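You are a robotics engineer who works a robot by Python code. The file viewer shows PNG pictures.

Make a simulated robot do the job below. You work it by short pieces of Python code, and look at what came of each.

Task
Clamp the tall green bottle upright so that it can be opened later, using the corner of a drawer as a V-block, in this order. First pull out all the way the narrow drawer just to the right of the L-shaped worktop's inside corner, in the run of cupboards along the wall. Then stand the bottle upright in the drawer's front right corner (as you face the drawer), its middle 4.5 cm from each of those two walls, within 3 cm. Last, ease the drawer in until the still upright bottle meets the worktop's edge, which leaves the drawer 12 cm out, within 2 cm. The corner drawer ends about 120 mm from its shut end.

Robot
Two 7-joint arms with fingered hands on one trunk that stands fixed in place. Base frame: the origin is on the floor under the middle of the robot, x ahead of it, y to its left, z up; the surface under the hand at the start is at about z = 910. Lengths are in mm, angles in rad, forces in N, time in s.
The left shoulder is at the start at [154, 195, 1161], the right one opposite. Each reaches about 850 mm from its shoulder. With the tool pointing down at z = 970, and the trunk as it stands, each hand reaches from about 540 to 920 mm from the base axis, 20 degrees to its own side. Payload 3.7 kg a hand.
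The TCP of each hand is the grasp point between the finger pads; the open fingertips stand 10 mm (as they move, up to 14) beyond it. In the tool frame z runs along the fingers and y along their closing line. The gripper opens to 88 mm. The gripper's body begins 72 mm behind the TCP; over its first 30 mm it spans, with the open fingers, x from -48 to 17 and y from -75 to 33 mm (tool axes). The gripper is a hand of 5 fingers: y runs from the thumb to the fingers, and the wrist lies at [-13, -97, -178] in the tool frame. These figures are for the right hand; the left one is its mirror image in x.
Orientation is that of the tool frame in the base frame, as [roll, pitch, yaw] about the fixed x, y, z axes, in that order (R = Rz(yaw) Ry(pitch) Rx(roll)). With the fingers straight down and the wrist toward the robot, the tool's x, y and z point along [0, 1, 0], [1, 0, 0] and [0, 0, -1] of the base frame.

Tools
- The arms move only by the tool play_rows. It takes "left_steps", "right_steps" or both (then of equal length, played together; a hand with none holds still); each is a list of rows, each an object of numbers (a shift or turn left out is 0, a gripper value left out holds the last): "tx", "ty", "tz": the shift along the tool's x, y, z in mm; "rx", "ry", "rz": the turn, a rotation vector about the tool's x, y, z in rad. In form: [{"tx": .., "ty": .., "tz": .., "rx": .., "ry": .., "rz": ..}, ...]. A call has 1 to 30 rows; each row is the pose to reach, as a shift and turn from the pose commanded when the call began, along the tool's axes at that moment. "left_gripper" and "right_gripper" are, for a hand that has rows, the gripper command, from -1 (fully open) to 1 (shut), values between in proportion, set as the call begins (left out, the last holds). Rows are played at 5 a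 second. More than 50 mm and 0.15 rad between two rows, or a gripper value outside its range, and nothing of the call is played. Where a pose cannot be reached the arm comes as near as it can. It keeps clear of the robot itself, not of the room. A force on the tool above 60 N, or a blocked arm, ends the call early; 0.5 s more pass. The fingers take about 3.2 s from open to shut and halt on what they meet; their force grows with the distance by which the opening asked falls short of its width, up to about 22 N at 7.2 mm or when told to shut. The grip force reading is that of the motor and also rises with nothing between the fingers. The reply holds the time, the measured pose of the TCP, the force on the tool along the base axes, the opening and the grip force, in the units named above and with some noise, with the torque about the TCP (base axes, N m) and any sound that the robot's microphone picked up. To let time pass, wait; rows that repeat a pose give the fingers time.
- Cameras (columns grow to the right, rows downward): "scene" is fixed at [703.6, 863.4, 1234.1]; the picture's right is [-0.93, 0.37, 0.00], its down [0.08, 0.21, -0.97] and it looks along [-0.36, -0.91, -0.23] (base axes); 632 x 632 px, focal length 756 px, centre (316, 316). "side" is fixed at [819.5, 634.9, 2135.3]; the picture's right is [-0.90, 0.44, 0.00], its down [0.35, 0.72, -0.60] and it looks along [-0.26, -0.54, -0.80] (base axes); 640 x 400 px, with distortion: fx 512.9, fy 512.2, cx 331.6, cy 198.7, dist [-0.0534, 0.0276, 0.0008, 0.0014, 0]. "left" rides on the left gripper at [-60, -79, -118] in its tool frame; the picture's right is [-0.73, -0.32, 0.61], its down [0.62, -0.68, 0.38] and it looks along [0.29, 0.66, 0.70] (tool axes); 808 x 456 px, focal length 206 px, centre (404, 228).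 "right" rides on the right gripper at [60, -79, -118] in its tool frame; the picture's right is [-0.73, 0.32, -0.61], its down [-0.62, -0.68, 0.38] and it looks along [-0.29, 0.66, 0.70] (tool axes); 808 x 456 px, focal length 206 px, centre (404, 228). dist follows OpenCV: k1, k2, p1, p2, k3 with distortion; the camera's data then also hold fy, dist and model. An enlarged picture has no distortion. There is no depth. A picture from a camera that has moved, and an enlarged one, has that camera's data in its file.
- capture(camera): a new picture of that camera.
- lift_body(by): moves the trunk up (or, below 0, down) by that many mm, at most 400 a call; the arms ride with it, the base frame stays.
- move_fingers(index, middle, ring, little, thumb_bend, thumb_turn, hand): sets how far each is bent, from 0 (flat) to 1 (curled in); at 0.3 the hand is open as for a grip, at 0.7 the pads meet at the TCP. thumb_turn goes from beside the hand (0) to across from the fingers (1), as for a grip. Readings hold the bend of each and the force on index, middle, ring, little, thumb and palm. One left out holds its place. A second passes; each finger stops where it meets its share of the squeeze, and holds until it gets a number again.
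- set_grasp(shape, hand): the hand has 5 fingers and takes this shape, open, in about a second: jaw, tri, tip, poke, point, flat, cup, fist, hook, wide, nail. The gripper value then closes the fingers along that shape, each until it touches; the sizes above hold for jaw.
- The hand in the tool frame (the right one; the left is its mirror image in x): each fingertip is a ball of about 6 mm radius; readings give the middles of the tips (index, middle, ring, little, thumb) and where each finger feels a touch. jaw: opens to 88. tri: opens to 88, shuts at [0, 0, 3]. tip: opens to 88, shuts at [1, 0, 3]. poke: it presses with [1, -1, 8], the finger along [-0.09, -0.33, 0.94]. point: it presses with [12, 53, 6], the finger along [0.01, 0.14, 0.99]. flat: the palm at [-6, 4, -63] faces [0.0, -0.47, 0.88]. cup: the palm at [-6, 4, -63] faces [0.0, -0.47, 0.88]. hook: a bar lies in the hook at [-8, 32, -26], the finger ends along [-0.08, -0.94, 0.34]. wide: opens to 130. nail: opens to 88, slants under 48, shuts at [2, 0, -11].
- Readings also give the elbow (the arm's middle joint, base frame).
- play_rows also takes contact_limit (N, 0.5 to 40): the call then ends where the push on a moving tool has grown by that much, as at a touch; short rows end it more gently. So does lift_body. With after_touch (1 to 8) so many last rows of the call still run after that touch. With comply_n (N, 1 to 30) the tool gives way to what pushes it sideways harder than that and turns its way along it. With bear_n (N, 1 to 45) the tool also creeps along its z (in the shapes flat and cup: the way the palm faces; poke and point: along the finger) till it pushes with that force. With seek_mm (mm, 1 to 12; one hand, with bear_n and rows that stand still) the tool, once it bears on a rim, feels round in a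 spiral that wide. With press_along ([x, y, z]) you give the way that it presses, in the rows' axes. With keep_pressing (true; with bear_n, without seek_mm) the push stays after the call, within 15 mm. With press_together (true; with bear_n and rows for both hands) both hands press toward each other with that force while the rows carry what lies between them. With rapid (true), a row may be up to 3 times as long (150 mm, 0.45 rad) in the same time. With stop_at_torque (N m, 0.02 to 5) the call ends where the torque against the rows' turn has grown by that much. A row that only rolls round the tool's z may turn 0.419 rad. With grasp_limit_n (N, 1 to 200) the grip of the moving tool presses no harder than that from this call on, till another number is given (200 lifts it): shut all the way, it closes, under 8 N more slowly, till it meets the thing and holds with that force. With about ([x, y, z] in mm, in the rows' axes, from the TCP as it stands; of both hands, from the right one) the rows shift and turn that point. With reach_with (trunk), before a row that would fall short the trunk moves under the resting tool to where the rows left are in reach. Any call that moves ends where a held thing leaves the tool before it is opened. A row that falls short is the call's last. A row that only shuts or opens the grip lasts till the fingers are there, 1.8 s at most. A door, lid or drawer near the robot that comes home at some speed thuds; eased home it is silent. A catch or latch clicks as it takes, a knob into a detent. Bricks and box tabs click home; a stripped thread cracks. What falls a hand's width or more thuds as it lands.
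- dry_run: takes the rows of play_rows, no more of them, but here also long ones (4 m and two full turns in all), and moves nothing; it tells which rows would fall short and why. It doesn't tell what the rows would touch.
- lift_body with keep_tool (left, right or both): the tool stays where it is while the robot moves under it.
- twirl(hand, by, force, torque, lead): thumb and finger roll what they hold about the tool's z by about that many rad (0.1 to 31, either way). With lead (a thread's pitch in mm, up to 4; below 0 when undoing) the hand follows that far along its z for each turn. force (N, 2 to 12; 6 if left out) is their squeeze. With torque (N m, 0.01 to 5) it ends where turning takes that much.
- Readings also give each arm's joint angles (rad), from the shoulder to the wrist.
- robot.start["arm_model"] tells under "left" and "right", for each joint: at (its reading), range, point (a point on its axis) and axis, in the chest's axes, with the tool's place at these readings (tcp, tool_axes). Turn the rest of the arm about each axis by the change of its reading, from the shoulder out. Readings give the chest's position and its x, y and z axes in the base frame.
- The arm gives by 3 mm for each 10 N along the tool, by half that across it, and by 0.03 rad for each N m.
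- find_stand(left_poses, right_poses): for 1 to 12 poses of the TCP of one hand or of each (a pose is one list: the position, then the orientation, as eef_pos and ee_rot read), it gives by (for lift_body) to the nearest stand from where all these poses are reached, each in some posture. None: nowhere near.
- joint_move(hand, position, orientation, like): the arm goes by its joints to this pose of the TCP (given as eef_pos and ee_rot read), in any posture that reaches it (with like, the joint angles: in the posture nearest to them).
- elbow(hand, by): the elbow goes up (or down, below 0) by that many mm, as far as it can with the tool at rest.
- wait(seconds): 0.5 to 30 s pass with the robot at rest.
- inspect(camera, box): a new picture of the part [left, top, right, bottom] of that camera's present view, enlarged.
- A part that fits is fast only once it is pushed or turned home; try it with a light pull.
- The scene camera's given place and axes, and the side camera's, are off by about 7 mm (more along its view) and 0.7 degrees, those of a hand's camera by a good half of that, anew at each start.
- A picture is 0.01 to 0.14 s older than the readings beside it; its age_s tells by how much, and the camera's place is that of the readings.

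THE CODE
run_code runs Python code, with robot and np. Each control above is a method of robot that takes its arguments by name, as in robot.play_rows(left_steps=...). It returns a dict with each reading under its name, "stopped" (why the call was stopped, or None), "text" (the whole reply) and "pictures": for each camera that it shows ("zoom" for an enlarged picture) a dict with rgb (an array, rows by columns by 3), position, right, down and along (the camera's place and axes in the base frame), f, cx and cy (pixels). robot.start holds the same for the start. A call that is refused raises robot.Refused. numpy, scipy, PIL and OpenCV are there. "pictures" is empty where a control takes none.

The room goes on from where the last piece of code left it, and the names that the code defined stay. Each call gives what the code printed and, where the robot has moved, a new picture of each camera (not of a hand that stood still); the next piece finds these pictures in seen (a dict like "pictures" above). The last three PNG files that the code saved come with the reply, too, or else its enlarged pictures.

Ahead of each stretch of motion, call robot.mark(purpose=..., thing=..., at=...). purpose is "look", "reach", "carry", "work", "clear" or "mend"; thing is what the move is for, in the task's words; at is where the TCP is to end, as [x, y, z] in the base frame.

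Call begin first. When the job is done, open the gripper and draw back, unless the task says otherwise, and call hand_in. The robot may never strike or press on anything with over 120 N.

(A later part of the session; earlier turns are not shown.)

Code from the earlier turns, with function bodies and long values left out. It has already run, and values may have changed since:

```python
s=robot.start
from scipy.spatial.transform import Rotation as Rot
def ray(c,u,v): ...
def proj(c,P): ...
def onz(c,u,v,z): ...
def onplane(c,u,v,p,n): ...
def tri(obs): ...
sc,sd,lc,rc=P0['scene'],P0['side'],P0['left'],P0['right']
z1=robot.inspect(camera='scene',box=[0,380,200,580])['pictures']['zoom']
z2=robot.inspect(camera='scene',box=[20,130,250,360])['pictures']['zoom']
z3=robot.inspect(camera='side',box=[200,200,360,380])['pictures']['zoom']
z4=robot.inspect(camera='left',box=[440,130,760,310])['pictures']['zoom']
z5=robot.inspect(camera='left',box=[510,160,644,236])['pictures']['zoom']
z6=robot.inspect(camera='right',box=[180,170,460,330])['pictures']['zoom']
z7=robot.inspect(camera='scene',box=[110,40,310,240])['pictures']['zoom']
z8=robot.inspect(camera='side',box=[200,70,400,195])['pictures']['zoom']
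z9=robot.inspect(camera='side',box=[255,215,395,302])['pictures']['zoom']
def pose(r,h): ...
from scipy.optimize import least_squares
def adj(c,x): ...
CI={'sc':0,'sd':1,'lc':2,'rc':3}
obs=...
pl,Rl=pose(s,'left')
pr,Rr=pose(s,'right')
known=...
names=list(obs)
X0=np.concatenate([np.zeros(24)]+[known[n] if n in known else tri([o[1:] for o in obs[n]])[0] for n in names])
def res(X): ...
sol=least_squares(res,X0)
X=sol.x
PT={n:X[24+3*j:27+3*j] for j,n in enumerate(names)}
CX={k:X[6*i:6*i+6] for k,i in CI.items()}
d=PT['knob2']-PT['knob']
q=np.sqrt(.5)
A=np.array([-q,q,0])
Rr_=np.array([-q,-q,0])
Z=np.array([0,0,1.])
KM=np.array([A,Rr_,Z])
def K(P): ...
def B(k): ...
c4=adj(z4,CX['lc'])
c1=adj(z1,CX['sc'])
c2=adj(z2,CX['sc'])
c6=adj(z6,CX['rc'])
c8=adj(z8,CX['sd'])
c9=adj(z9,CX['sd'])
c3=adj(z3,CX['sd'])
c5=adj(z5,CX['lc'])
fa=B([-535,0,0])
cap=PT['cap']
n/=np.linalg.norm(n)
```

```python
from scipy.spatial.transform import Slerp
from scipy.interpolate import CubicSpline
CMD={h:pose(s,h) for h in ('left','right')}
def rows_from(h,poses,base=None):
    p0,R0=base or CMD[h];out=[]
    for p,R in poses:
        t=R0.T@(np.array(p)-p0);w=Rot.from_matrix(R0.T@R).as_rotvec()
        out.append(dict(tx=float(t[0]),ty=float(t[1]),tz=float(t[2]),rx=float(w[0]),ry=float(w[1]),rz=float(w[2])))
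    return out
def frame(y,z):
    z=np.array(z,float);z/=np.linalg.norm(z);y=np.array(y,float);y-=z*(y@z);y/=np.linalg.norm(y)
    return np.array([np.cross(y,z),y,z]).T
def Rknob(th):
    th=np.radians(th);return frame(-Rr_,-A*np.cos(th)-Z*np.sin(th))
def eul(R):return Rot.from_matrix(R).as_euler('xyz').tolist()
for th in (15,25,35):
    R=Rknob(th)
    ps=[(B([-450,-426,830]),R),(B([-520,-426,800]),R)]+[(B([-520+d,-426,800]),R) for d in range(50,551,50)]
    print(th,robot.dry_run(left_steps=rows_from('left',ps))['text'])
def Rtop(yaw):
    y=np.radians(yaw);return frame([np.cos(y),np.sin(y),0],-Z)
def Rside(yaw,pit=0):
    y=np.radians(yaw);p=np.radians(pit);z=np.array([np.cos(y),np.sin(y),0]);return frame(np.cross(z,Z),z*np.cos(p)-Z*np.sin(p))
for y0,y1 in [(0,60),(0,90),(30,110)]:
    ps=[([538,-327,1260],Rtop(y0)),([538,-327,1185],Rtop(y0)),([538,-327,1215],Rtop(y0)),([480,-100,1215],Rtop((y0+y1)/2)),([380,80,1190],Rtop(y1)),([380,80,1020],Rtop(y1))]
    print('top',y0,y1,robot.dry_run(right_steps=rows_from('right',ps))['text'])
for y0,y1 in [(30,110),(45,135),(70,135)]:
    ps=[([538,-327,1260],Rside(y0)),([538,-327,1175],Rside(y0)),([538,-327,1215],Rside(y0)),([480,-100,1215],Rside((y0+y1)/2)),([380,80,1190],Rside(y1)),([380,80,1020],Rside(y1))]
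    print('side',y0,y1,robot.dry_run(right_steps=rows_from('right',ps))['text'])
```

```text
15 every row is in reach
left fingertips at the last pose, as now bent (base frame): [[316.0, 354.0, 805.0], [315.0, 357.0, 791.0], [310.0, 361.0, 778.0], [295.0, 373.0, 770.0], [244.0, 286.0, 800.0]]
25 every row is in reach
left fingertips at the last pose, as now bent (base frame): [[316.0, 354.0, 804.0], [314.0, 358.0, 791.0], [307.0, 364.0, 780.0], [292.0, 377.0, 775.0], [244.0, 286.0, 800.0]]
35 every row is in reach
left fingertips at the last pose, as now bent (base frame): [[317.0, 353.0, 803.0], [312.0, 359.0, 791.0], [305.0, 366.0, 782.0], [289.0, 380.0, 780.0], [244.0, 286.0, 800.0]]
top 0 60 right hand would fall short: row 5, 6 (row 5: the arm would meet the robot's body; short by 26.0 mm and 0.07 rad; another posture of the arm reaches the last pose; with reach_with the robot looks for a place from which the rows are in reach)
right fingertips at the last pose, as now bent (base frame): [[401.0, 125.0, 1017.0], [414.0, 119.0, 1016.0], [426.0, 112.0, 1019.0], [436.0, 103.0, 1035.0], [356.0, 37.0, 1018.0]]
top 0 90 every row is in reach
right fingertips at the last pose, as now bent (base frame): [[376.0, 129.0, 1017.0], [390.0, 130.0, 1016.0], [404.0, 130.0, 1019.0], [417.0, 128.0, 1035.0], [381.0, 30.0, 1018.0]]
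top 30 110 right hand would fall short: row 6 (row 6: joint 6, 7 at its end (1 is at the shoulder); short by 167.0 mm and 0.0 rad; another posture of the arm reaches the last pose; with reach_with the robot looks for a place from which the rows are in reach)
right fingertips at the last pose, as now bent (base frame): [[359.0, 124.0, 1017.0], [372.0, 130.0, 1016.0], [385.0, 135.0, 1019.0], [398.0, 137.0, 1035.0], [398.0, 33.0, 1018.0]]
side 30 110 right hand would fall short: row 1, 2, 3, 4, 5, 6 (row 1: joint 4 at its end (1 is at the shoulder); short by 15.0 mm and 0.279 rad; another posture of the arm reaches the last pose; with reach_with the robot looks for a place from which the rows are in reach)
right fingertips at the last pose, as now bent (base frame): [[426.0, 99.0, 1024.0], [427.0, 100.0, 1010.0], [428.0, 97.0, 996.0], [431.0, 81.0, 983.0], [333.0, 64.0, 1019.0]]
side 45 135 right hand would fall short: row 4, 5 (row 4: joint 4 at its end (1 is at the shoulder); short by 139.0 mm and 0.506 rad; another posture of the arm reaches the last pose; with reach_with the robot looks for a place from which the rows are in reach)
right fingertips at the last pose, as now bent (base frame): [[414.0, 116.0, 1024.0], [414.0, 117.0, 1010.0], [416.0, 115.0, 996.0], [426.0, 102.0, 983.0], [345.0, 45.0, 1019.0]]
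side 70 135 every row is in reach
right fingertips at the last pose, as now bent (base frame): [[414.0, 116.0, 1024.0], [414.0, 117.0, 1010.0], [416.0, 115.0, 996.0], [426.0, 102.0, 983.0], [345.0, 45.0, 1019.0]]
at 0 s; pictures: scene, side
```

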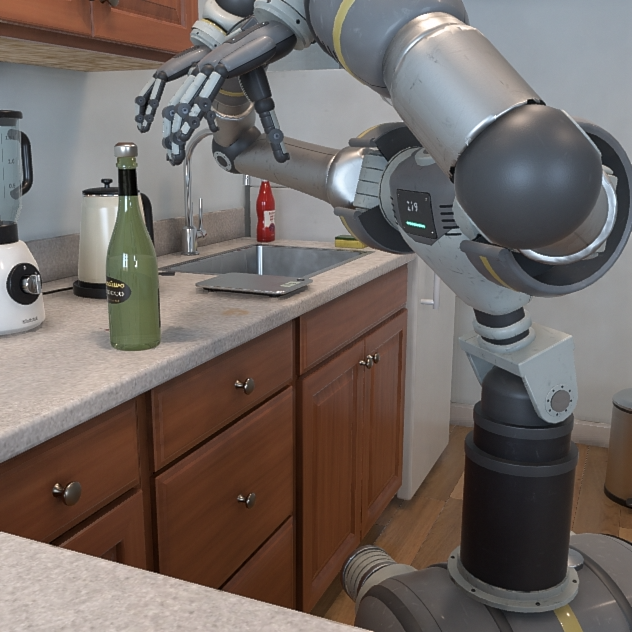

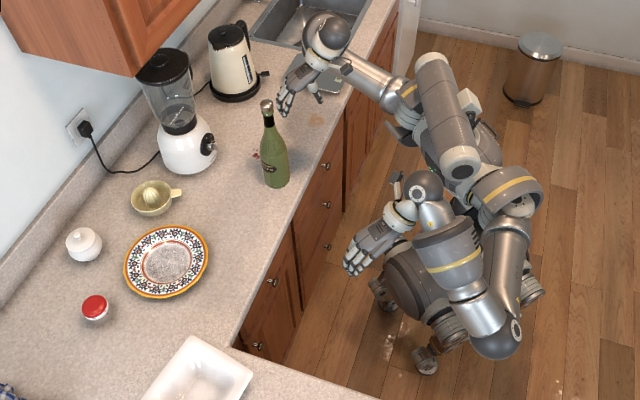

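```python
AM=s['arm_model']
def fk(h,qv,r):
    m=AM[h];Rc=np.array(r['chest axes']).T;pc=np.array(r['chest position'])
    R=np.eye(3);t=np.zeros(3);pts=[];axs=[]
    for i in range(7):
        p=np.array(m['point'][i]);a=np.array(m['axis'][i]);a=a/np.linalg.norm(a)
        pts.append(pc+Rc@(R@p+t));axs.append(Rc@R@a)
        Ri=Rot.from_rotvec(a*(qv[i]-m['at'][i])).as_matrix()
        t=R@(p-Ri@p)+t;R=R@Ri
    return pc+Rc@(R@np.array(m['tcp'])+t),Rc@R@np.array(m['tool_axes']).T,np.array(pts),np.array(axs)
def ik(h,q0,p,R,r):
    qv=np.array(q0,float);rg=np.array(AM[h]['range'])
    for it in range(200):
        P,Rn,pts,axs=fk(h,qv,r)
        e=np.r_[(p-P)/300,Rot.from_matrix(R@Rn.T).as_rotvec()]
        if np.linalg.norm(e)<1e-3:break
        J=np.vstack([np.cross(axs,P-pts).T/300,axs.T])
        dq=J.T@np.linalg.solve(J@J.T+1e-3*np.eye(6),e);dq*=min(1,.1/np.abs(dq).max())
        qv=np.clip(qv+dq,rg[:,0],rg[:,1])
    return qv,np.linalg.norm(e),pts
def ease(n,e0=True,e1=True):
    t=np.linspace(0,1,n+1)[1:]
    if e0 and e1:return .35*t+.65*(3*t**2-2*t**3)
    if e1:return .3*t+.7*np.sin(t*np.pi/2)
    if e0:return .3*t+.7*(1-np.cos(t*np.pi/2))
    return t
def bez(ctrl,t):
    c=np.array(ctrl,float)
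    while len(c)>1:c=c[:-1]*(1-t)+c[1:]*t
    return c[0]
def path(h,ctrl,R1,n,rot_end=1.0,**kw):
    p0,R0=CMD[h];sl=Slerp([0,1],Rot.from_matrix([R0,R1]))
    return [(bez([p0]+list(ctrl),t),sl(min(1,t/rot_end)).as_matrix()) for t in ease(n,**kw)]
def steps(h,ps):
    ps=[CMD[h]]+ps
    return max(np.linalg.norm(a[0]-b[0]) for a,b in zip(ps,ps[1:])),max(Rot.from_matrix(a[1].T@b[1]).magnitude() for a,b in zip(ps,ps[1:]))
LAST=s
def play(h,ps,grip=None,**kw):
    global LAST
    a={h+'_steps':rows_from(h,ps)}
    if grip is not None:a[h+'_gripper']=grip
    r=robot.play_rows(**a,**kw);LAST=r
    CMD[h]=(np.array(ps[-1][0],float),ps[-1][1]) if not r['stopped'] and 'comply_n' not in kw and 'bear_n' not in kw else pose(r,h)
    return r
def show(r,h):
    print('\n'.join(l for l in r['text'].split('\n') if not l.startswith(('right_' if h=='left' else 'left_'))))
    print('K pos',K(r[h+'_eef_pos']).round(1),'K force',K(r[h+'_ft_force']).round(1),'K elbow',K(r[h+'_elbow']).round(0))
print(fk('left',s['left_joint angles'],s)[:2])
RK=Rknob(22)
ps=path('left',[B([-300,-450,950]),B([-465,-426,812])],RK,16)
print(steps('left',ps))
qv=s['left_joint angles']
for p,R in ps[1::2]+[(B([-520+d,-426,800]),RK) for d in range(0,501,50)]:
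    qv,e,pts=ik('left',qv,p,R,s);print(K(p).round(0),qv.round(2),round(e,3),'elbow',K(pts[3]).round(0),'wrist',K(pts[5]).round(0))
print(robot.dry_run(left_steps=rows_from('left',ps))['text'])
```

```text
(array([ 516.993,  183.61 , 1218.717]), array([[-0.   ,  1.   ,  0.   ],
       [ 1.   ,  0.   ,  0.002],
       [ 0.002,  0.   , -1.   ]]))
(np.float64(39.4257592877145), 0.11527096138974938)
[-246. -489. 1180.] [ 1.94  0.92 -0.83  2.27  1.38 -1.91  1.26] 0.001 elbow [  53. -580. 1183.] wrist [-157. -431. 1353.]
[-264. -479. 1121.] [ 1.76  0.98 -0.87  2.42  1.2  -1.76  1.45] 0.0 elbow [  70. -579. 1145.] wrist [-157. -423. 1285.]
[-291. -467. 1052.] [ 1.54  0.99 -0.97  2.51  0.86 -1.6   1.69] 0.005 elbow [  78. -572. 1098.] wrist [-165. -411. 1200.]
[-325. -455.  983.] [ 1.29  0.92 -1.1   2.5   0.41 -1.48  1.93] 0.001 elbow [  72. -556. 1040.] wrist [-180. -393. 1110.]
[-365. -445.  920.] [ 1.09  0.79 -1.19  2.36  0.   -1.36  2.16] 0.0 elbow [  58. -527.  980.] wrist [-207. -374. 1024.]
[-406. -436.  869.] [ 0.95  0.64 -1.22  2.15 -0.3  -1.25  2.38] 0.0 elbow [  37. -490.  931.] wrist [-240. -355.  952.]
[-442. -430.  832.] [ 0.87  0.5  -1.21  1.95 -0.51 -1.16  2.58] 0.0 elbow [  13. -455.  900.] wrist [-273. -339.  898.]
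[-465. -426.  812.] [ 0.84  0.41 -1.21  1.8  -0.63 -1.11  2.72] 0.0 elbow [  -5. -432.  885.] wrist [-296. -329.  867.]
[-520. -426.  800.] [ 0.9   0.26 -1.21  1.58 -0.63 -1.05  2.74] 0.0 elbow [ -56. -416.  885.] wrist [-350. -329.  855.]
[-470. -426.  800.] [ 0.83  0.39 -1.21  1.75 -0.65 -1.09  2.75] 0.0 elbow [  -9. -428.  882.] wrist [-301. -329.  855.]
[-420. -426.  800.] [ 0.76  0.52 -1.21  1.9  -0.69 -1.11  2.77] 0.0 elbow [  37. -437.  886.] wrist [-251. -329.  855.]
[-370. -426.  800.] [ 0.69  0.64 -1.22  2.02 -0.74 -1.12  2.81] 0.0 elbow [  83. -444.  896.] wrist [-201. -329.  855.]
[-320. -426.  800.] [ 0.61  0.78 -1.22  2.13 -0.8  -1.12  2.87] 0.001 elbow [ 128. -449.  914.] wrist [-151. -329.  855.]
[-270. -426.  800.] [ 0.52  0.91 -1.23  2.21 -0.89 -1.12  2.97] 0.0 elbow [ 169. -453.  938.] wrist [-101. -329.  855.]
[-220. -426.  800.] [ 0.21  0.99 -0.98  2.27 -1.01 -1.01  3.  ] 0.001 elbow [ 225. -423.  956.] wrist [ -51. -329.  855.]
[-170. -426.  800.] [-0.3   0.89 -0.48  2.3  -1.15 -0.73  3.  ] 0.001 elbow [ 285. -345.  970.] wrist [  -1. -329.  855.]
[-120. -426.  800.] [-0.63  0.54 -0.02  2.3  -1.3  -0.27  3.  ] 0.001 elbow [ 306. -211.  979.] wrist [  49. -329.  855.]
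[ -70. -426.  800.] [-0.79  0.98 -0.12  2.27 -1.57 -0.69  3.  ] 0.509 elbow [ 336. -328. 1057.] wrist [ 102. -332.  856.]
[ -20. -426.  800.] [-0.91  1.36 -0.28  2.22 -1.58 -1.13  3.  ] 0.725 elbow [ 304. -430. 1110.] wrist [ 154. -335.  858.]
left hand would fall short: row 7 (row 7: joint 4 at its end (1 is at the shoulder); short by 20.0 mm and 0.052 rad; another posture of the arm reaches the last pose; with reach_with the robot looks for a place from which the rows are in reach)
left fingertips at the last pose, as now bent (base frame): [[667.0, 5.0, 816.0], [665.0, 8.0, 803.0], [659.0, 14.0, 791.0], [644.0, 26.0, 785.0], [595.0, -64.0, 812.0]]
at 0 s; pictures: scene, side
```

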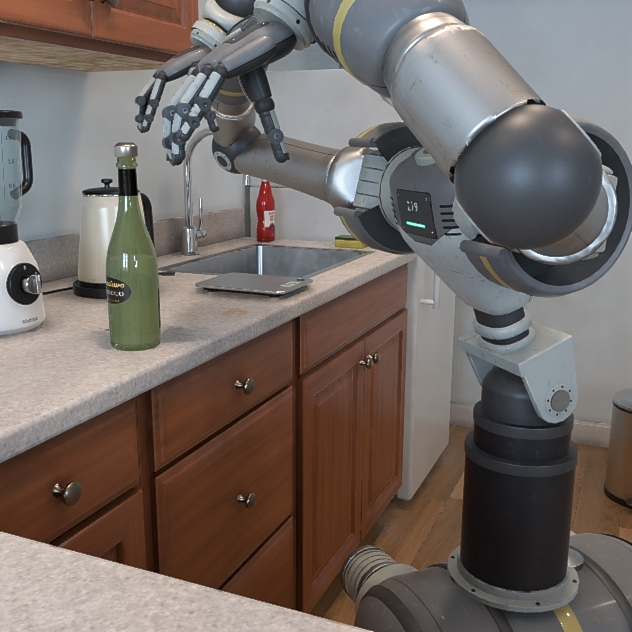

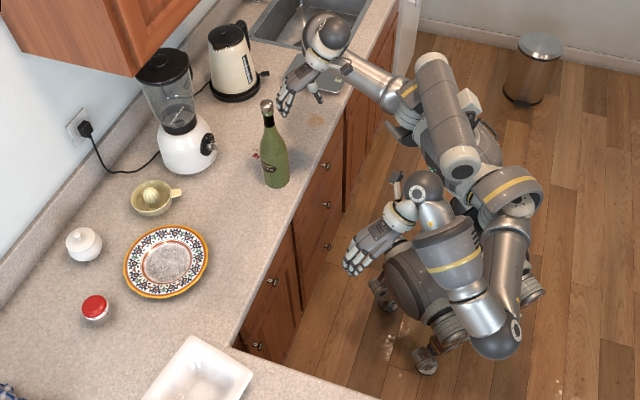

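```python
rgL=np.array(AM['left']['range'])
def Rk(th,ph):return Rot.from_rotvec(A*np.radians(ph)).as_matrix()@Rknob(th)
for th in (10,22,35):
  for ph in (-90,-60,-30,0,30,60):
    R=Rk(th,ph)
    ps=path('left',[B([-380,-470,1000]),B([-465,-426,808])],R,16)
    qv=s['left_joint angles'];Q=[];E=[];EL=[]
    for p,R_ in ps+[(B([-520+d,-426,800]),R) for d in range(0,501,25)]:
        qv,e,pts=ik('left',qv,p,R_,s);Q.append(qv);E.append(e);EL.append(K(pts[3]))
    Q=np.array(Q);EL=np.array(EL)
    print(th,ph,'y',K(R[:,1]).round(2),'rot',round(Rot.from_matrix(CMD['left'][1].T@R).magnitude(),2),'margin',np.minimum(Q[8:]-rgL[:,0],rgL[:,1]-Q[8:]).min(0).round(2),'err',round(max(E),3),'elb r',EL[8:,1].min().round(0),'end',EL[-1].round(0),K(pts[5]).round(0))
```

```text
10 -90 y [ 0. -0.  1.] rot 1.66 margin [1.57 0.54 0.98 0.19 0.54 0.07 0.07] err 0.031 elb r -528.0 end [ 229. -460.  999.] [ 157. -408.  703.]
10 -60 y [ 0.   -0.5   0.87] rot 1.49 margin [1.86 0.59 0.23 0.16 0.93 0.   0.  ] err 0.124 elb r -530.0 end [ 194. -491. 1003.] [ 158. -362.  725.]
10 -30 y [ 0.   -0.87  0.5 ] rot 1.45 margin [1.65 0.57 0.   0.15 1.23 0.   0.  ] err 0.506 elb r -534.0 end [ 173. -514. 1020.] [ 160. -336.  768.]
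10 0 y [ 0. -1. -0.] rot 1.57 margin [0.54 0.31 1.43 0.16 1.41 0.69 0.  ] err 0.001 elb r -540.0 end [203. -54. 951.] [ 157. -329.  819.]
10 30 y [ 0.   -0.87 -0.5 ] rot 1.81 margin [0.26 0.65 1.51 0.2  2.21 0.65 0.  ] err 0.001 elb r -546.0 end [ 331. -168. 1042.] [ 157. -351.  864.]
10 60 y [ 0.   -0.5  -0.87] rot 2.12 margin [0.02 0.69 1.59 0.17 2.05 0.64 0.  ] err 0.001 elb r -551.0 end [ 353. -314. 1118.] [ 157. -394.  893.]
22 -90 y [ 0. -0.  1.] rot 1.61 margin [1.62 0.51 0.75 0.18 0.68 0.   0.34] err 0.04 elb r -538.0 end [ 222. -460.  990.] [ 149. -371.  703.]
22 -60 y [ 0.   -0.5   0.87] rot 1.38 margin [1.61 0.57 0.8  0.15 0.95 0.1  0.01] err 0.001 elb r -540.0 end [ 233. -464. 1009.] [ 149. -330.  744.]
22 -30 y [ 0.   -0.87  0.5 ] rot 1.3 margin [1.49 0.63 0.36 0.15 1.25 0.19 0.  ] err 0.333 elb r -544.0 end [ 223. -492. 1043.] [ 150. -316.  800.]
22 0 y [ 0. -1.  0.] rot 1.4 margin [0.43 0.42 1.31 0.18 1.48 0.56 0.  ] err 0.001 elb r -549.0 end [241. -63. 981.] [ 149. -329.  855.]
22 30 y [ 0.   -0.87 -0.5 ] rot 1.63 margin [0.12 0.71 1.48 0.12 2.25 0.57 0.  ] err 0.001 elb r -553.0 end [ 355. -245. 1090.] [ 149. -370.  896.]
22 60 y [ 0.   -0.5  -0.87] rot 1.96 margin [0.   0.75 1.58 0.18 1.92 0.59 0.  ] err 0.471 elb r -556.0 end [ 337. -372. 1129.] [ 109. -464.  942.]
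35 -90 y [ 0. -0.  1.] rot 1.58 margin [1.43 0.42 0.56 0.19 0.74 0.   0.5 ] err 0.035 elb r -545.0 end [ 234. -435.  976.] [ 133. -334.  703.]
35 -60 y [ 0.   -0.5   0.87] rot 1.29 margin [1.61 0.52 0.54 0.16 1.11 0.   0.24] err 0.001 elb r -548.0 end [ 219. -472. 1002.] [ 133. -298.  762.]
35 -30 y [ 0.   -0.87  0.5 ] rot 1.16 margin [1.51 0.6  0.68 0.16 1.33 0.34 0.  ] err 0.102 elb r -551.0 end [ 256. -469. 1056.] [ 133. -296.  831.]
35 0 y [ 0. -1.  0.] rot 1.22 margin [0.18 0.67 1.09 0.09 1.57 0.43 0.  ] err 0.001 elb r -555.0 end [ 343. -185. 1066.] [ 133. -329.  892.]
35 30 y [ 0.   -0.87 -0.5 ] rot 1.46 margin [0.   0.73 1.43 0.06 2.12 0.48 0.  ] err 0.017 elb r -558.0 end [ 355. -305. 1123.] [ 131. -390.  928.]
35 60 y [ 0.   -0.5  -0.87] rot 1.8 margin [1.41 0.74 0.59 0.2  1.8  0.53 0.  ] err 0.002 elb r -559.0 end [ 295. -446. 1192.] [ 133. -457.  930.]
at 0 s; pictures: none, as the robot has not moved
```

```python
from scipy.optimize import minimize
def ikbest(h,q0,p,R,r,n=40):
    rg=np.array(AM[h]['range']);qv,e,pts=ik(h,q0,p,R,r)
    for it in range(n):
        P,Rn,pts,axs=fk(h,qv,r);J=np.vstack([np.cross(axs,P-pts).T/300,axs.T])
        nv=np.linalg.svd(J)[2][-1]
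        g=np.exp(-(qv-rg[:,0])/.25)-np.exp(-(rg[:,1]-qv)/.25)
        qv,e,pts=ik(h,qv+nv*np.clip(.3*(nv@g),-.05,.05),p,R,r)
    return qv,e,pts
for th,ph in [(22,0),(22,-30),(22,-60),(22,-90),(10,-90),(30,0)]:
    R=Rk(th,ph)
    ps=path('left',[B([-380,-470,1000]),B([-465,-426,808])],R,16)
    pull=[(B([-520+d,-426,800]),R) for d in range(0,551,50)]
    print(th,ph,robot.dry_run(left_steps=rows_from('left',ps+pull))['text'].split('\n')[0])
    qv=s['left_joint angles']
    for p,R_ in ps:qv,e,pts=ik('left',qv,p,R_,s)
    for i,(p,R_) in enumerate(pull):
        qv,e,pts=ikbest('left',qv,p,R_,s,15)
        if i%2==0:print('   ',i*50,qv.round(2),round(e,3),K(pts[3]).round(0))
```

```text
22 0 every row is in reach
    0 [ 0.72  0.17 -0.95  1.58 -0.72 -0.91  2.54] 0.0 [ -44. -364.  856.]
    100 [ 0.39  0.28 -0.74  1.9  -0.74 -0.82  2.36] 0.0 [  58. -323.  837.]
    200 [ 0.07  0.39 -0.53  2.13 -0.74 -0.68  2.31] 0.001 [ 155. -282.  853.]
    300 [-0.3   0.41 -0.24  2.27 -0.73 -0.42  2.29] 0.0 [ 235. -221.  899.]
    400 [-0.62  0.33  0.09  2.3  -0.58 -0.07  2.2 ] 0.0 [ 279. -153.  961.]
    500 [-0.84  0.28  0.35  2.22 -0.38  0.26  2.12] 0.0 [ 303. -118. 1020.]
22 -30 left hand would fall short: row 25, 26, 27, 28 (row 25: joint 7 at its end (1 is at the shoulder); short by 40.0 mm and 0.017 rad; another posture of the arm reaches the last pose; with reach_with the robot looks for a place from which the rows are in reach)
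    0 [ 0.81  0.18 -1.17  1.4  -1.22 -1.02  2.69] 0.001 [ -57. -380.  866.]
    100 [ 0.5   0.36 -0.97  1.73 -1.35 -0.92  2.62] 0.001 [  51. -359.  847.]
    200 [ 0.23  0.55 -0.84  1.95 -1.47 -0.87  2.7 ] 0.001 [ 150. -343.  865.]
    300 [ 0.03  0.8  -0.81  2.08 -1.59 -0.98  2.91] 0.0 [ 229. -363.  920.]
    400 [ 0.39  1.16 -1.5   2.11 -1.57 -1.48  3.  ] 0.132 [ 231. -460. 1002.]
    500 [ 0.97  1.22 -2.41  2.04 -1.58 -1.89  3.  ] 0.331 [ 204. -504. 1038.]
22 -60 left hand would fall short: row 28 (row 28: joint 6, 7 at its end (1 is at the shoulder); short by 19.0 mm and 0.0 rad; another posture of the arm reaches the last pose; with reach_with the robot looks for a place from which the rows are in reach)
    0 [ 0.94  0.17 -1.42  1.15 -1.54 -1.22  2.73] 0.001 [ -84. -397.  884.]
    100 [ 0.76  0.43 -1.35  1.5  -1.64 -1.23  2.65] 0.0 [  16. -416.  873.]
    200 [ 0.6   0.66 -1.33  1.73 -1.73 -1.29  2.68] 0.0 [ 104. -427.  889.]
    300 [ 0.47  0.87 -1.36  1.85 -1.82 -1.42  2.77] 0.0 [ 174. -437.  927.]
    400 [ 0.35  1.06 -1.43  1.88 -1.9  -1.61  2.89] 0.0 [ 222. -444.  973.]
    500 [ 0.36  1.19 -1.65  1.81 -1.93 -1.87  3.  ] 0.001 [ 241. -456. 1010.]
22 -90 left hand would fall short: row 6, 7, 8, 9, 10, 11 (row 6: joint 4 at its end (1 is at the shoulder); short by 27.0 mm and 0.087 rad; another posture of the arm reaches the last pose; with reach_with the robot looks for a place from which the rows are in reach)
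    0 [ 1.02  0.11 -1.57  0.86 -1.83 -1.37  2.67] 0.0 [-111. -397.  897.]
    100 [ 0.89  0.41 -1.52  1.27 -1.91 -1.39  2.54] 0.0 [ -12. -435.  888.]
    200 [ 0.74  0.64 -1.49  1.51 -2.01 -1.44  2.52] 0.0 [  76. -448.  898.]
    300 [ 0.58  0.84 -1.45  1.64 -2.11 -1.54  2.56] 0.0 [ 151. -449.  924.]
    400 [ 0.37  1.   -1.37  1.67 -2.22 -1.69  2.64] 0.0 [ 210. -440.  957.]
    500 [ 0.08  1.1  -1.18  1.6  -2.31 -1.86  2.76] 0.001 [ 256. -421.  989.]
10 -90 left hand would fall short: row 6, 7, 8 (row 6: joint 4 at its end (1 is at the shoulder); short by 19.0 mm and 0.07 rad; another posture of the arm reaches the last pose; with reach_with the robot looks for a place from which the rows are in reach)
    0 [ 1.08  0.15 -1.66  0.82 -1.9  -1.35  2.89] 0.0 [-113. -415.  909.]
    100 [ 1.03  0.45 -1.71  1.24 -1.91 -1.41  2.74] 0.0 [ -23. -465.  912.]
    200 [ 0.92  0.68 -1.71  1.47 -2.01 -1.48  2.7 ] 0.0 [  59. -482.  925.]
    300 [ 0.8   0.89 -1.7   1.6  -2.12 -1.59  2.71] 0.0 [ 130. -483.  947.]
    400 [ 0.62  1.05 -1.66  1.62 -2.24 -1.74  2.76] 0.0 [ 188. -474.  975.]
    500 [ 0.37  1.15 -1.51  1.54 -2.34 -1.92  2.85] 0.0 [ 233. -456.  998.]
30 0 every row is in reach
    0 [ 0.85  0.21 -1.08  1.61 -0.52 -1.09  2.46] 0.001 [ -59. -398.  876.]
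    100 [ 0.53  0.36 -0.87  1.94 -0.58 -1.04  2.3 ] 0.001 [  45. -367.  849.]
    200 [ 0.21  0.51 -0.68  2.18 -0.62 -0.93  2.26] 0.0 [ 148. -336.  862.]
    300 [-0.2   0.61 -0.4   2.33 -0.68 -0.71  2.29] 0.0 [ 245. -288.  909.]
    400 [-0.63  0.5   0.01  2.38 -0.66 -0.33  2.27] 0.0 [ 303. -200.  976.]
    500 [-0.89  0.35  0.34  2.31 -0.48  0.08  2.16] 0.0 [ 317. -133. 1037.]
at 0 s; pictures: scene, side
```

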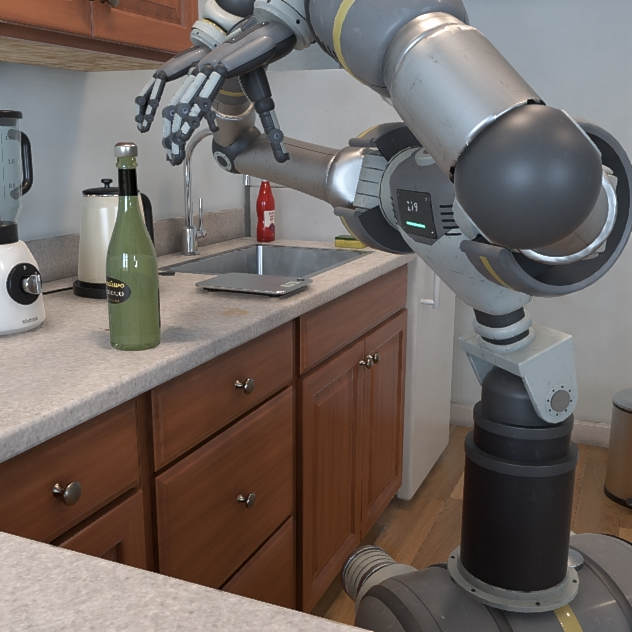

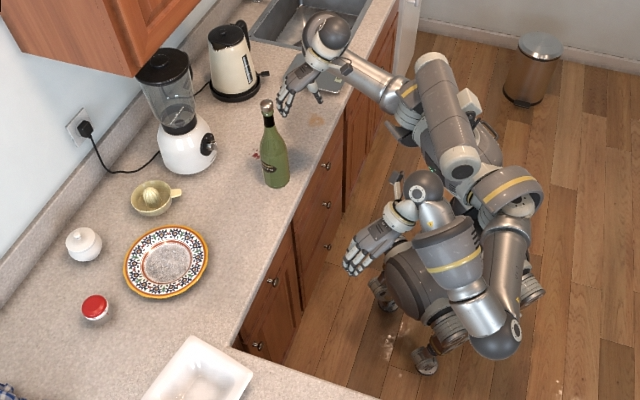

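```python
RK=Rknob(22)
ps=path('left',[B([-380,-470,1000]),B([-472,-426,807])],RK,16)
print(steps('left',ps))
robot.mark(purpose='reach',thing='knob of the narrow corner drawer',at=B([-520,-426,801]).tolist())
r=play('left',ps,grip=-0.27);show(r,'left')
c=robot.capture(camera='left')['pictures']['left'];u,v=proj(c,PT['knob']);print(u,v)
za=robot.inspect(camera='left',box=[int(u-110),int(v-62),int(u+110),int(v+62)])['pictures']['zoom']
zb=robot.inspect(camera='scene',box=[20,400,200,580])['pictures']['zoom']
zc=robot.inspect(camera='side',box=[240,240,380,327])['pictures']['zoom']
print(proj(za,PT['knob']),proj(za,PT['kbase']))
```

```text
(np.float64(39.837149110309504), 0.11527096138974938)
time: 3.7
left_eef_pos: [635.6, -31.4, 808.1]
left_ee_rot: [-3.14, 1.187, 2.363]
left_ft_force: [0.9, -1.6, 0.4]
left_wrist_torque: [-0.01, 0.05, -0.01]
left_opening: 57.6
left_finger_force: 0.1
left_shape: jaw
left_bend: [0.45, 0.44, 0.45, 0.44, 0.43, 0.99]
left_finger forces: [0.1, 0.1, 0.0, 0.1, 0.0, 0.0]
left_fingertips: [[-5.7, 34.0, 4.5], [9.2, 34.1, 2.7], [23.1, 33.7, 1.0], [35.9, 35.6, -9.8], [0.4, -34.4, 2.6]]
left_joint angles: [0.836, 0.387, -1.196, 1.768, -0.635, -1.1, 2.721]
left_elbow: [309.0, 293.3, 882.8]
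left joints allow a turn about the tool's z of: [5.76, -2.269]
trunk travel left (down, up): [-182.0, 233.0]
chest position: [135.9, 0.2, 1167.6]
chest axes: [[0.9358, 0.0, -0.3525], [0.0, 1.0, -0.0001], [0.3525, 0.0001, 0.9358]]
K pos [-471.6 -427.2  808.1] K force [-1.8  0.5  0.4] K elbow [ -11. -426.  883.]
443.26324970899236 276.21645763547355
[405.013 228.798] [470.93  225.931]
at 4 s; pictures: scene, left, side, 032_zoom.png, 033_zoom.png, 034_zoom.png
```

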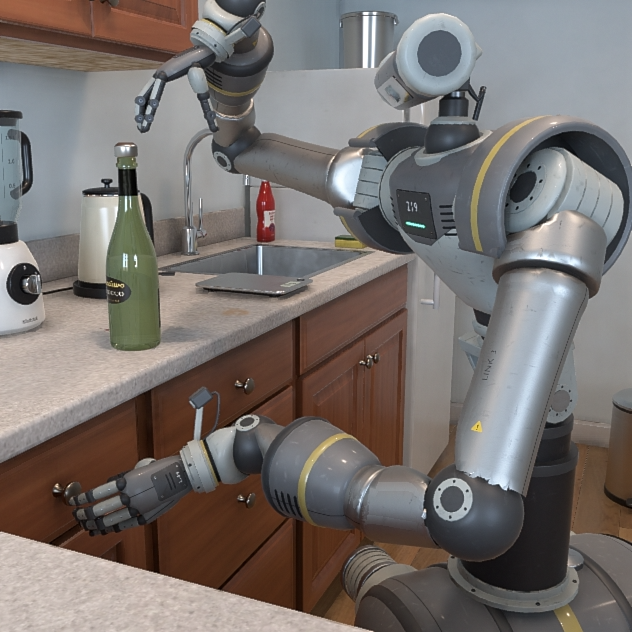

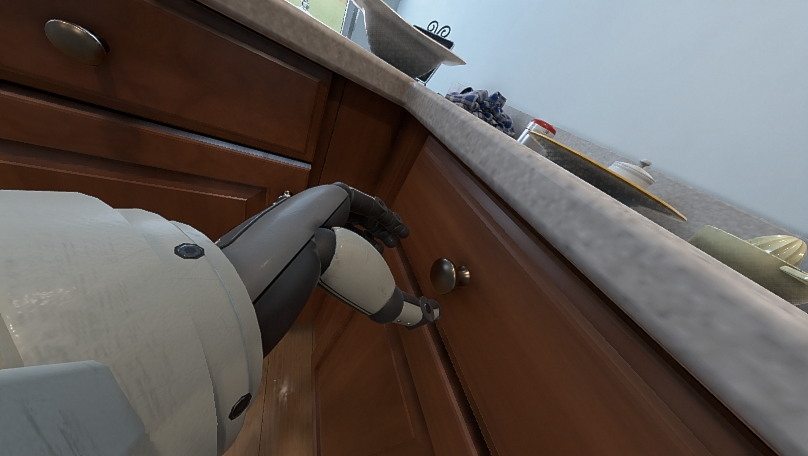

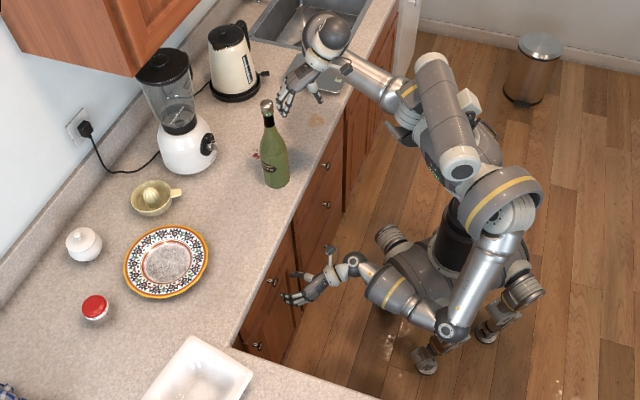

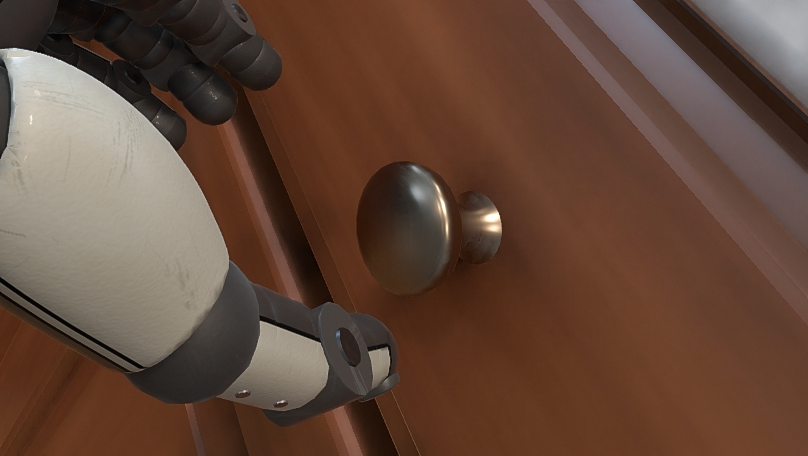

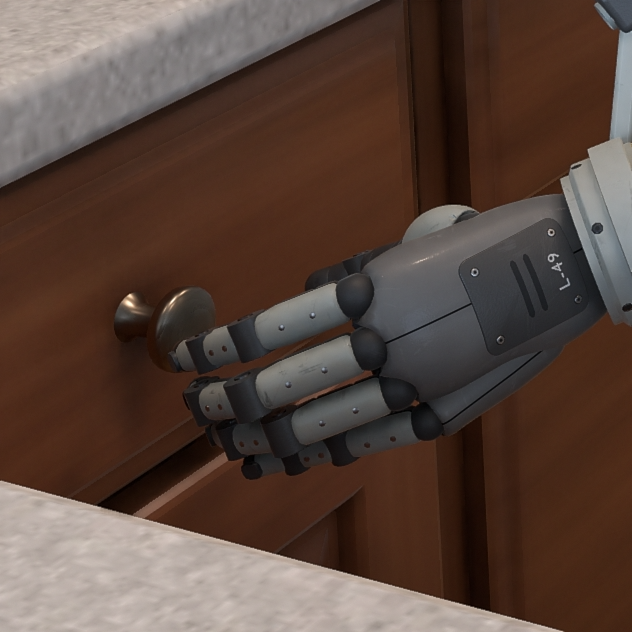

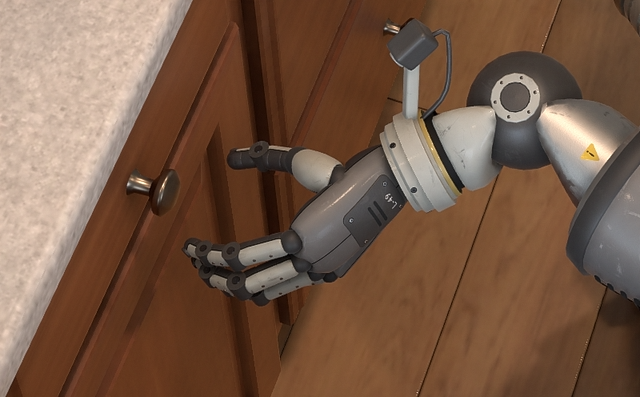

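```python
ps=path('left',[B([-522,-426,802])],RK,4,e0=False)
r=play('left',ps);print(r['stopped'],K(r['left_eef_pos']),K(r['left_ft_force']))
r=play('left',[CMD['left']]*2,grip=1);show(r,'left')
za=robot.inspect(camera='left',box=[310,200,530,324])['pictures']['zoom']
zb=robot.inspect(camera='scene',box=[10,430,140,560])['pictures']['zoom']
zc=robot.inspect(camera='side',box=[230,250,340,319])['pictures']['zoom']
```

```text
None [-523.188 -426.032  802.8  ] [-0.212  0.919 -0.8  ]
time: 7.8
left_eef_pos: [671.9, -67.8, 805.1]
left_ee_rot: [3.136, 1.188, 2.357]
left_ft_force: [1.4, 0.3, 3.2]
left_mean force: [0.56, 0.07, 0.69]
left_wrist_torque: [0.05, 0.01, 0.11]
left_opening: 5.9
left_finger_force: 21.7
left_shape: jaw
left_bend: [0.71, 0.69, 0.7, 0.71, 0.67, 0.98]
left_finger forces: [0.1, 5.2, 3.0, 0.0, 0.8, 0.0]
left_fingertips: [[-4.4, 3.1, 2.6], [8.7, 7.7, 3.5], [22.7, 5.0, 0.3], [35.1, 4.8, -10.5], [-6.9, -3.6, 0.4]]
left_touch: [-, [8.4, 5.4, 1.3], [21.3, 7.2, -2.1], -, [-0.8, -9.9, -14.3]]
left_joint angles: [0.855, 0.232, -1.126, 1.576, -0.653, -1.019, 2.677]
left_elbow: [320.9, 244.4, 873.1]
left joints allow a turn about the tool's z of: [4.189, -2.269]
trunk travel left (down, up): [-182.0, 233.0]
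chest position: [135.9, 0.2, 1167.7]
chest axes: [[0.936, 0.0, -0.352], [0.0, 1.0, -0.0001], [0.352, 0.0001, 0.936]]
K pos [-523.  -427.2  805.1] K force [-0.8 -1.2  3.2] K elbow [ -54. -400.  873.]
at 8 s; pictures: scene, left, side, 038_zoom.png, 039_zoom.png, 040_zoom.png
```

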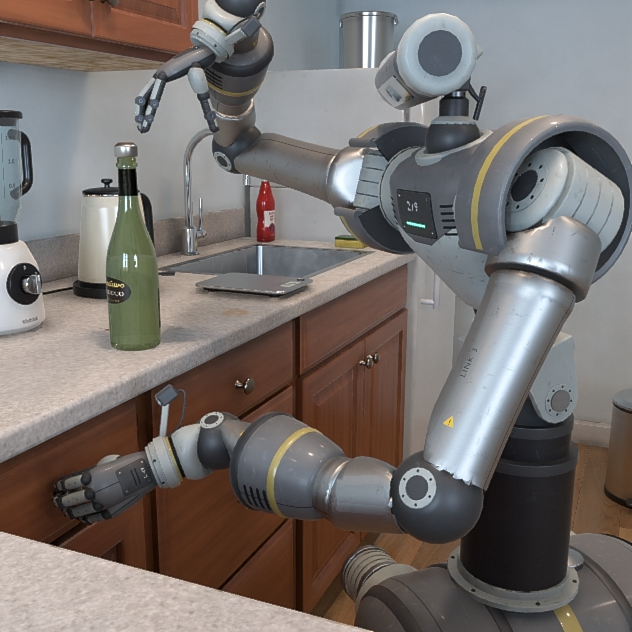

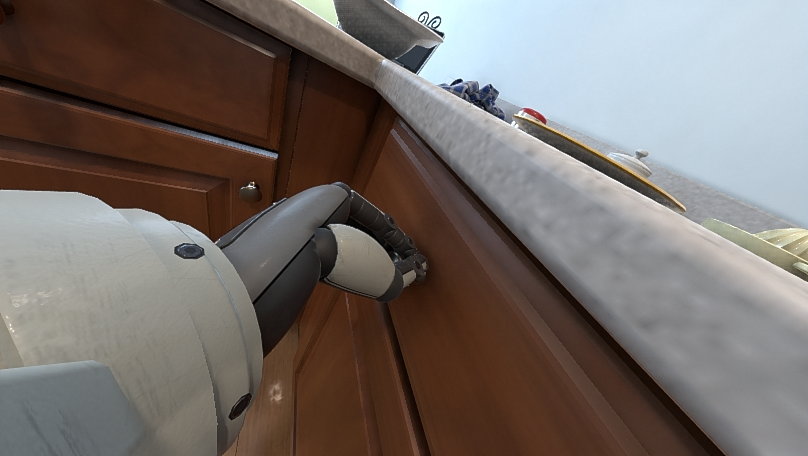

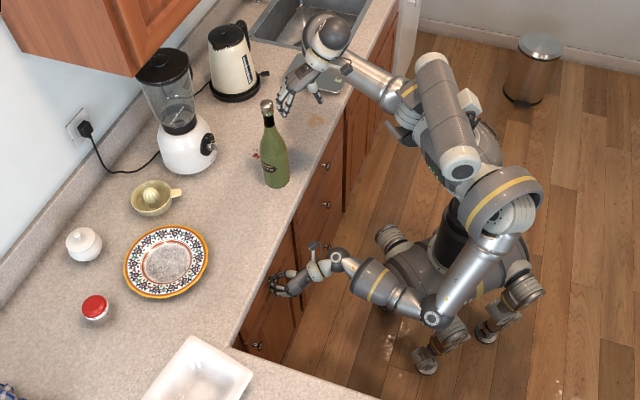

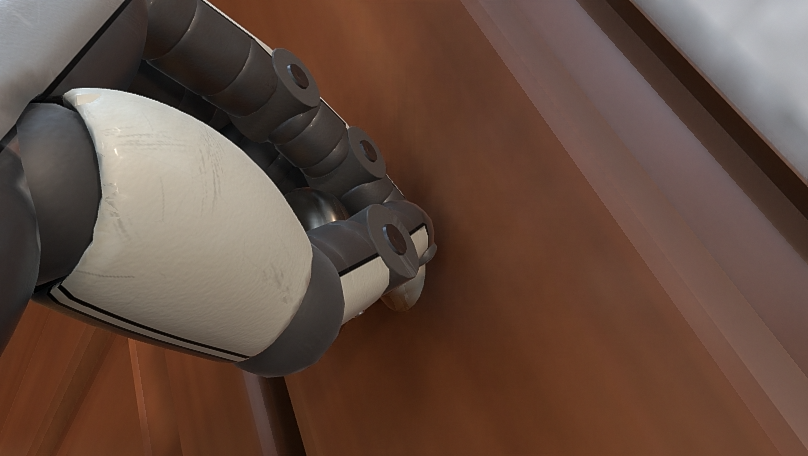

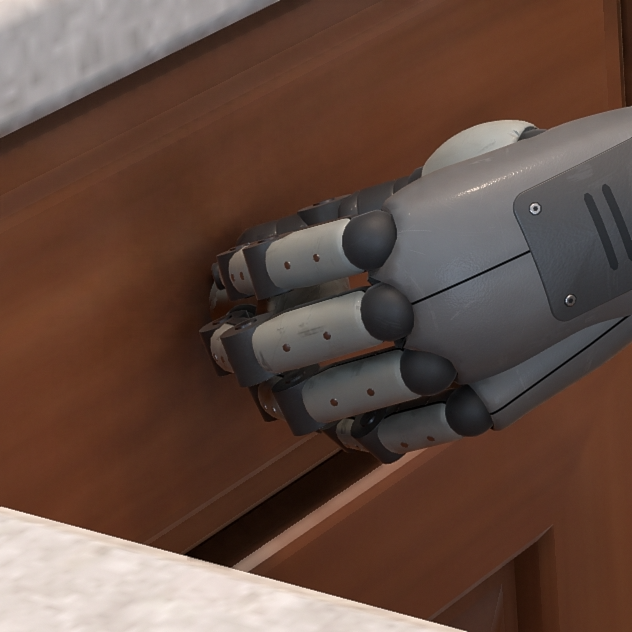

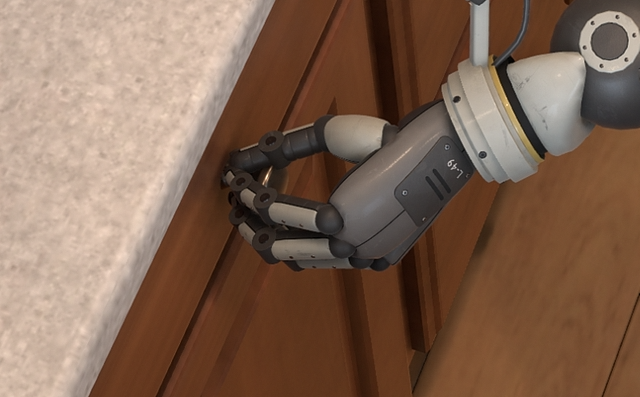

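```python
robot.mark(purpose='work',thing='pull the narrow corner drawer out all the way',at=B([-120,-426,802]).tolist())
ps=path('left',[B([-300,-426,802])],RK,16)
r=play('left',ps);show(r,'left')
za=robot.inspect(camera='left',box=[310,200,530,324])['pictures']['zoom']
zc=robot.inspect(camera='side',box=[200,210,460,372])['pictures']['zoom']
```

```text
time: 11.4
left_eef_pos: [513.2, 89.1, 804.6]
left_ee_rot: [3.128, 1.19, 2.347]
left_ft_force: [4.8, 2.4, 3.7]
left_wrist_torque: [-0.05, -0.12, -0.1]
left_opening: 0.4
left_finger_force: 22.5
left_shape: jaw
left_bend: [0.71, 0.69, 0.69, 0.72, 0.7, 0.96]
left_finger forces: [5.7, 9.0, 6.3, 0.1, 1.4, 0.1]
left_fingertips: [[-4.8, 1.7, 2.8], [10.3, 6.8, 4.0], [23.6, 7.2, 0.8], [35.0, -0.4, -9.9], [-9.5, -1.4, -0.6]]
left_touch: [[-2.1, 5.6, -9.8], [10.5, 8.6, -2.0], [21.5, 6.2, -2.1], -, [-3.2, -7.5, -14.2]]
left_joint angles: [0.379, 0.761, -0.986, 2.171, -0.846, -1.005, 2.78]
left_elbow: [177.5, 406.5, 901.1]
left joints allow a turn about the tool's z of: [4.887, -2.443]
trunk travel left (down, up): [-182.0, 233.0]
chest position: [135.8, 0.3, 1168.1]
chest axes: [[0.9363, -0.0001, -0.3512], [0.0, 1.0, -0.0002], [0.3512, 0.0001, 0.9363]]
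K pos [-299.9 -425.9  804.6] K force [-1.7 -5.1  3.7] K elbow [ 162. -413.  901.]
at 11 s; pictures: scene, left, side, 043_zoom.png, 044_zoom.png
```

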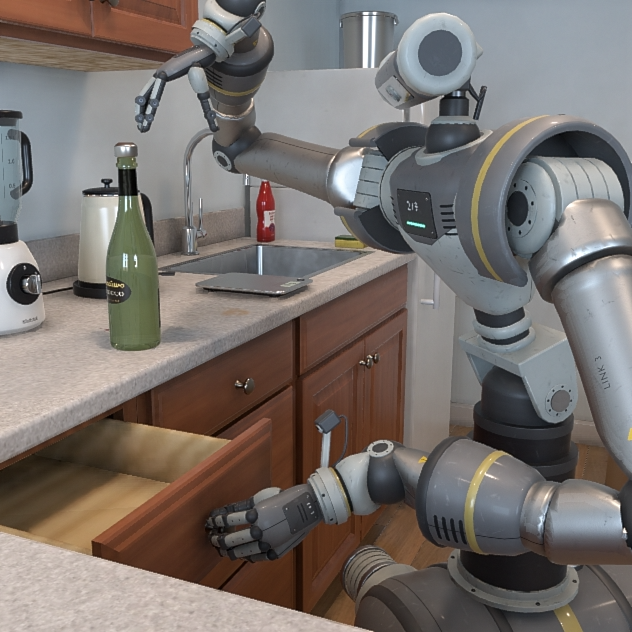

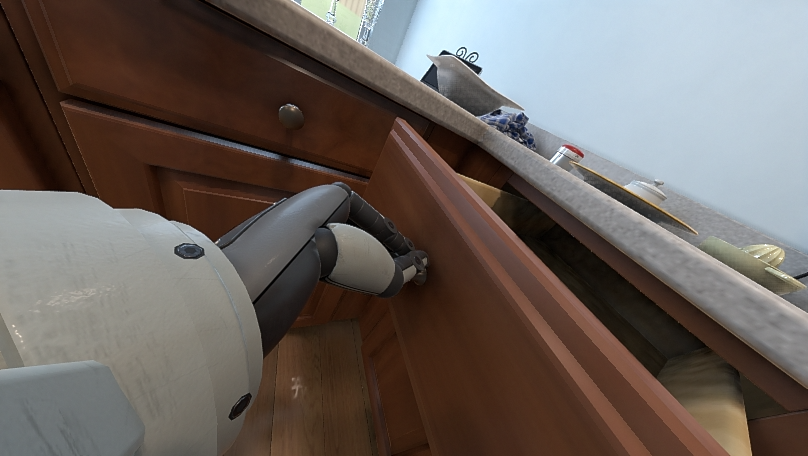

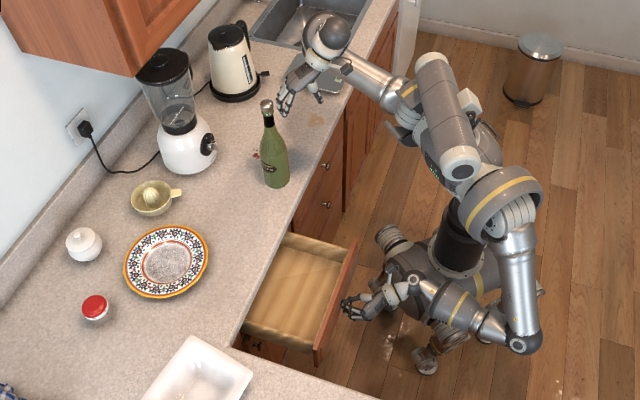

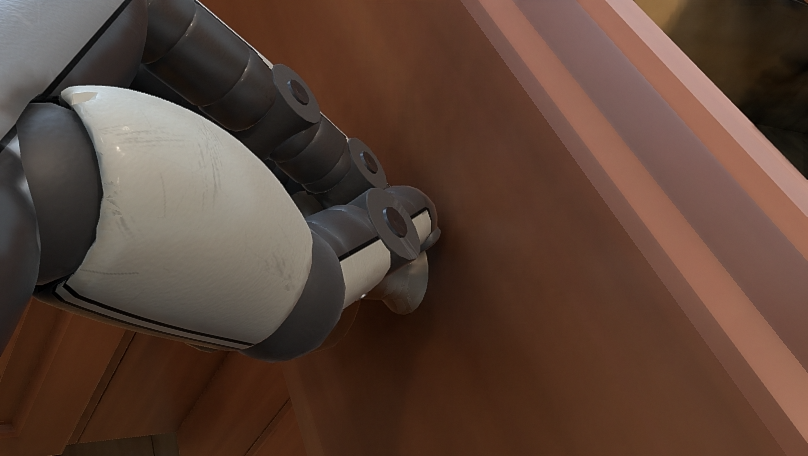

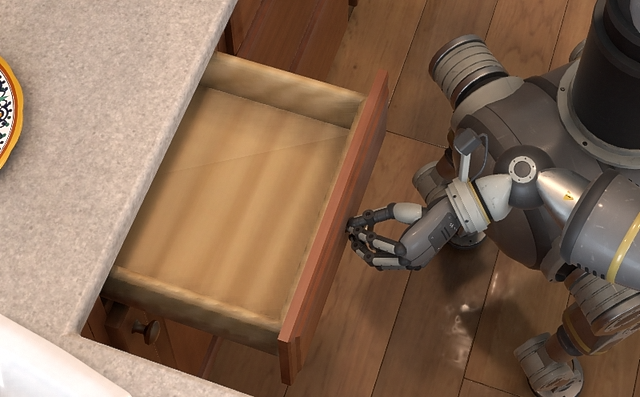

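```python
ps=[(B([-300+10*i,-426,802]),RK) for i in range(1,30)]
r=play('left',ps,contact_limit=12);show(r,'left')
za=robot.inspect(camera='left',box=[310,200,530,324])['pictures']['zoom']
zc=robot.inspect(camera='side',box=[220,215,480,377])['pictures']['zoom']
```

```text
time: 19.4
left_eef_pos: [388.8, 216.1, 803.4]
left_ee_rot: [3.131, 1.194, 2.344]
left_ft_force: [4.2, 2.7, -2.6]
left_wrist_torque: [-0.08, -0.06, -0.06]
left_opening: 0.0
left_finger_force: 22.2
left_shape: jaw
left_bend: [0.71, 0.7, 0.7, 0.72, 0.7, 0.96]
left_finger forces: [2.3, 9.7, 5.3, 0.0, 3.0, 0.0]
left_fingertips: [[-5.2, 3.8, 3.4], [10.8, 5.5, 4.0], [22.8, 7.0, 0.0], [35.0, -0.4, -9.9], [-9.1, -0.1, -1.1]]
left_touch: [[-1.6, 5.9, -9.1], [10.8, 8.4, -2.2], [21.3, 5.7, -1.9], -, [-4.8, -8.4, -14.1]]
left_joint angles: [-0.623, 0.569, -0.03, 2.311, -1.302, -0.295, 3.019]
left_elbow: [-61.6, 377.3, 981.7]
left joints allow a turn about the tool's z of: [0.0, -0.698]
trunk travel left (down, up): [-183.0, 232.0]
chest position: [138.2, 0.3, 1166.2]
chest axes: [[0.9347, 0.0001, -0.3554], [0.0, 1.0, 0.0002], [0.3554, -0.0002, 0.9347]]
stopped in row 19 (left hand): the force on the tool changed by as much as was asked; the commanded pose now lies on the row's line, as far along as the tool got
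K pos [-122.1 -427.7  803.4] K force [-1.1 -4.9 -2.6] K elbow [ 310. -223.  982.]
at 19 s; pictures: scene, left, side, 047_zoom.png, 048_zoom.png
```

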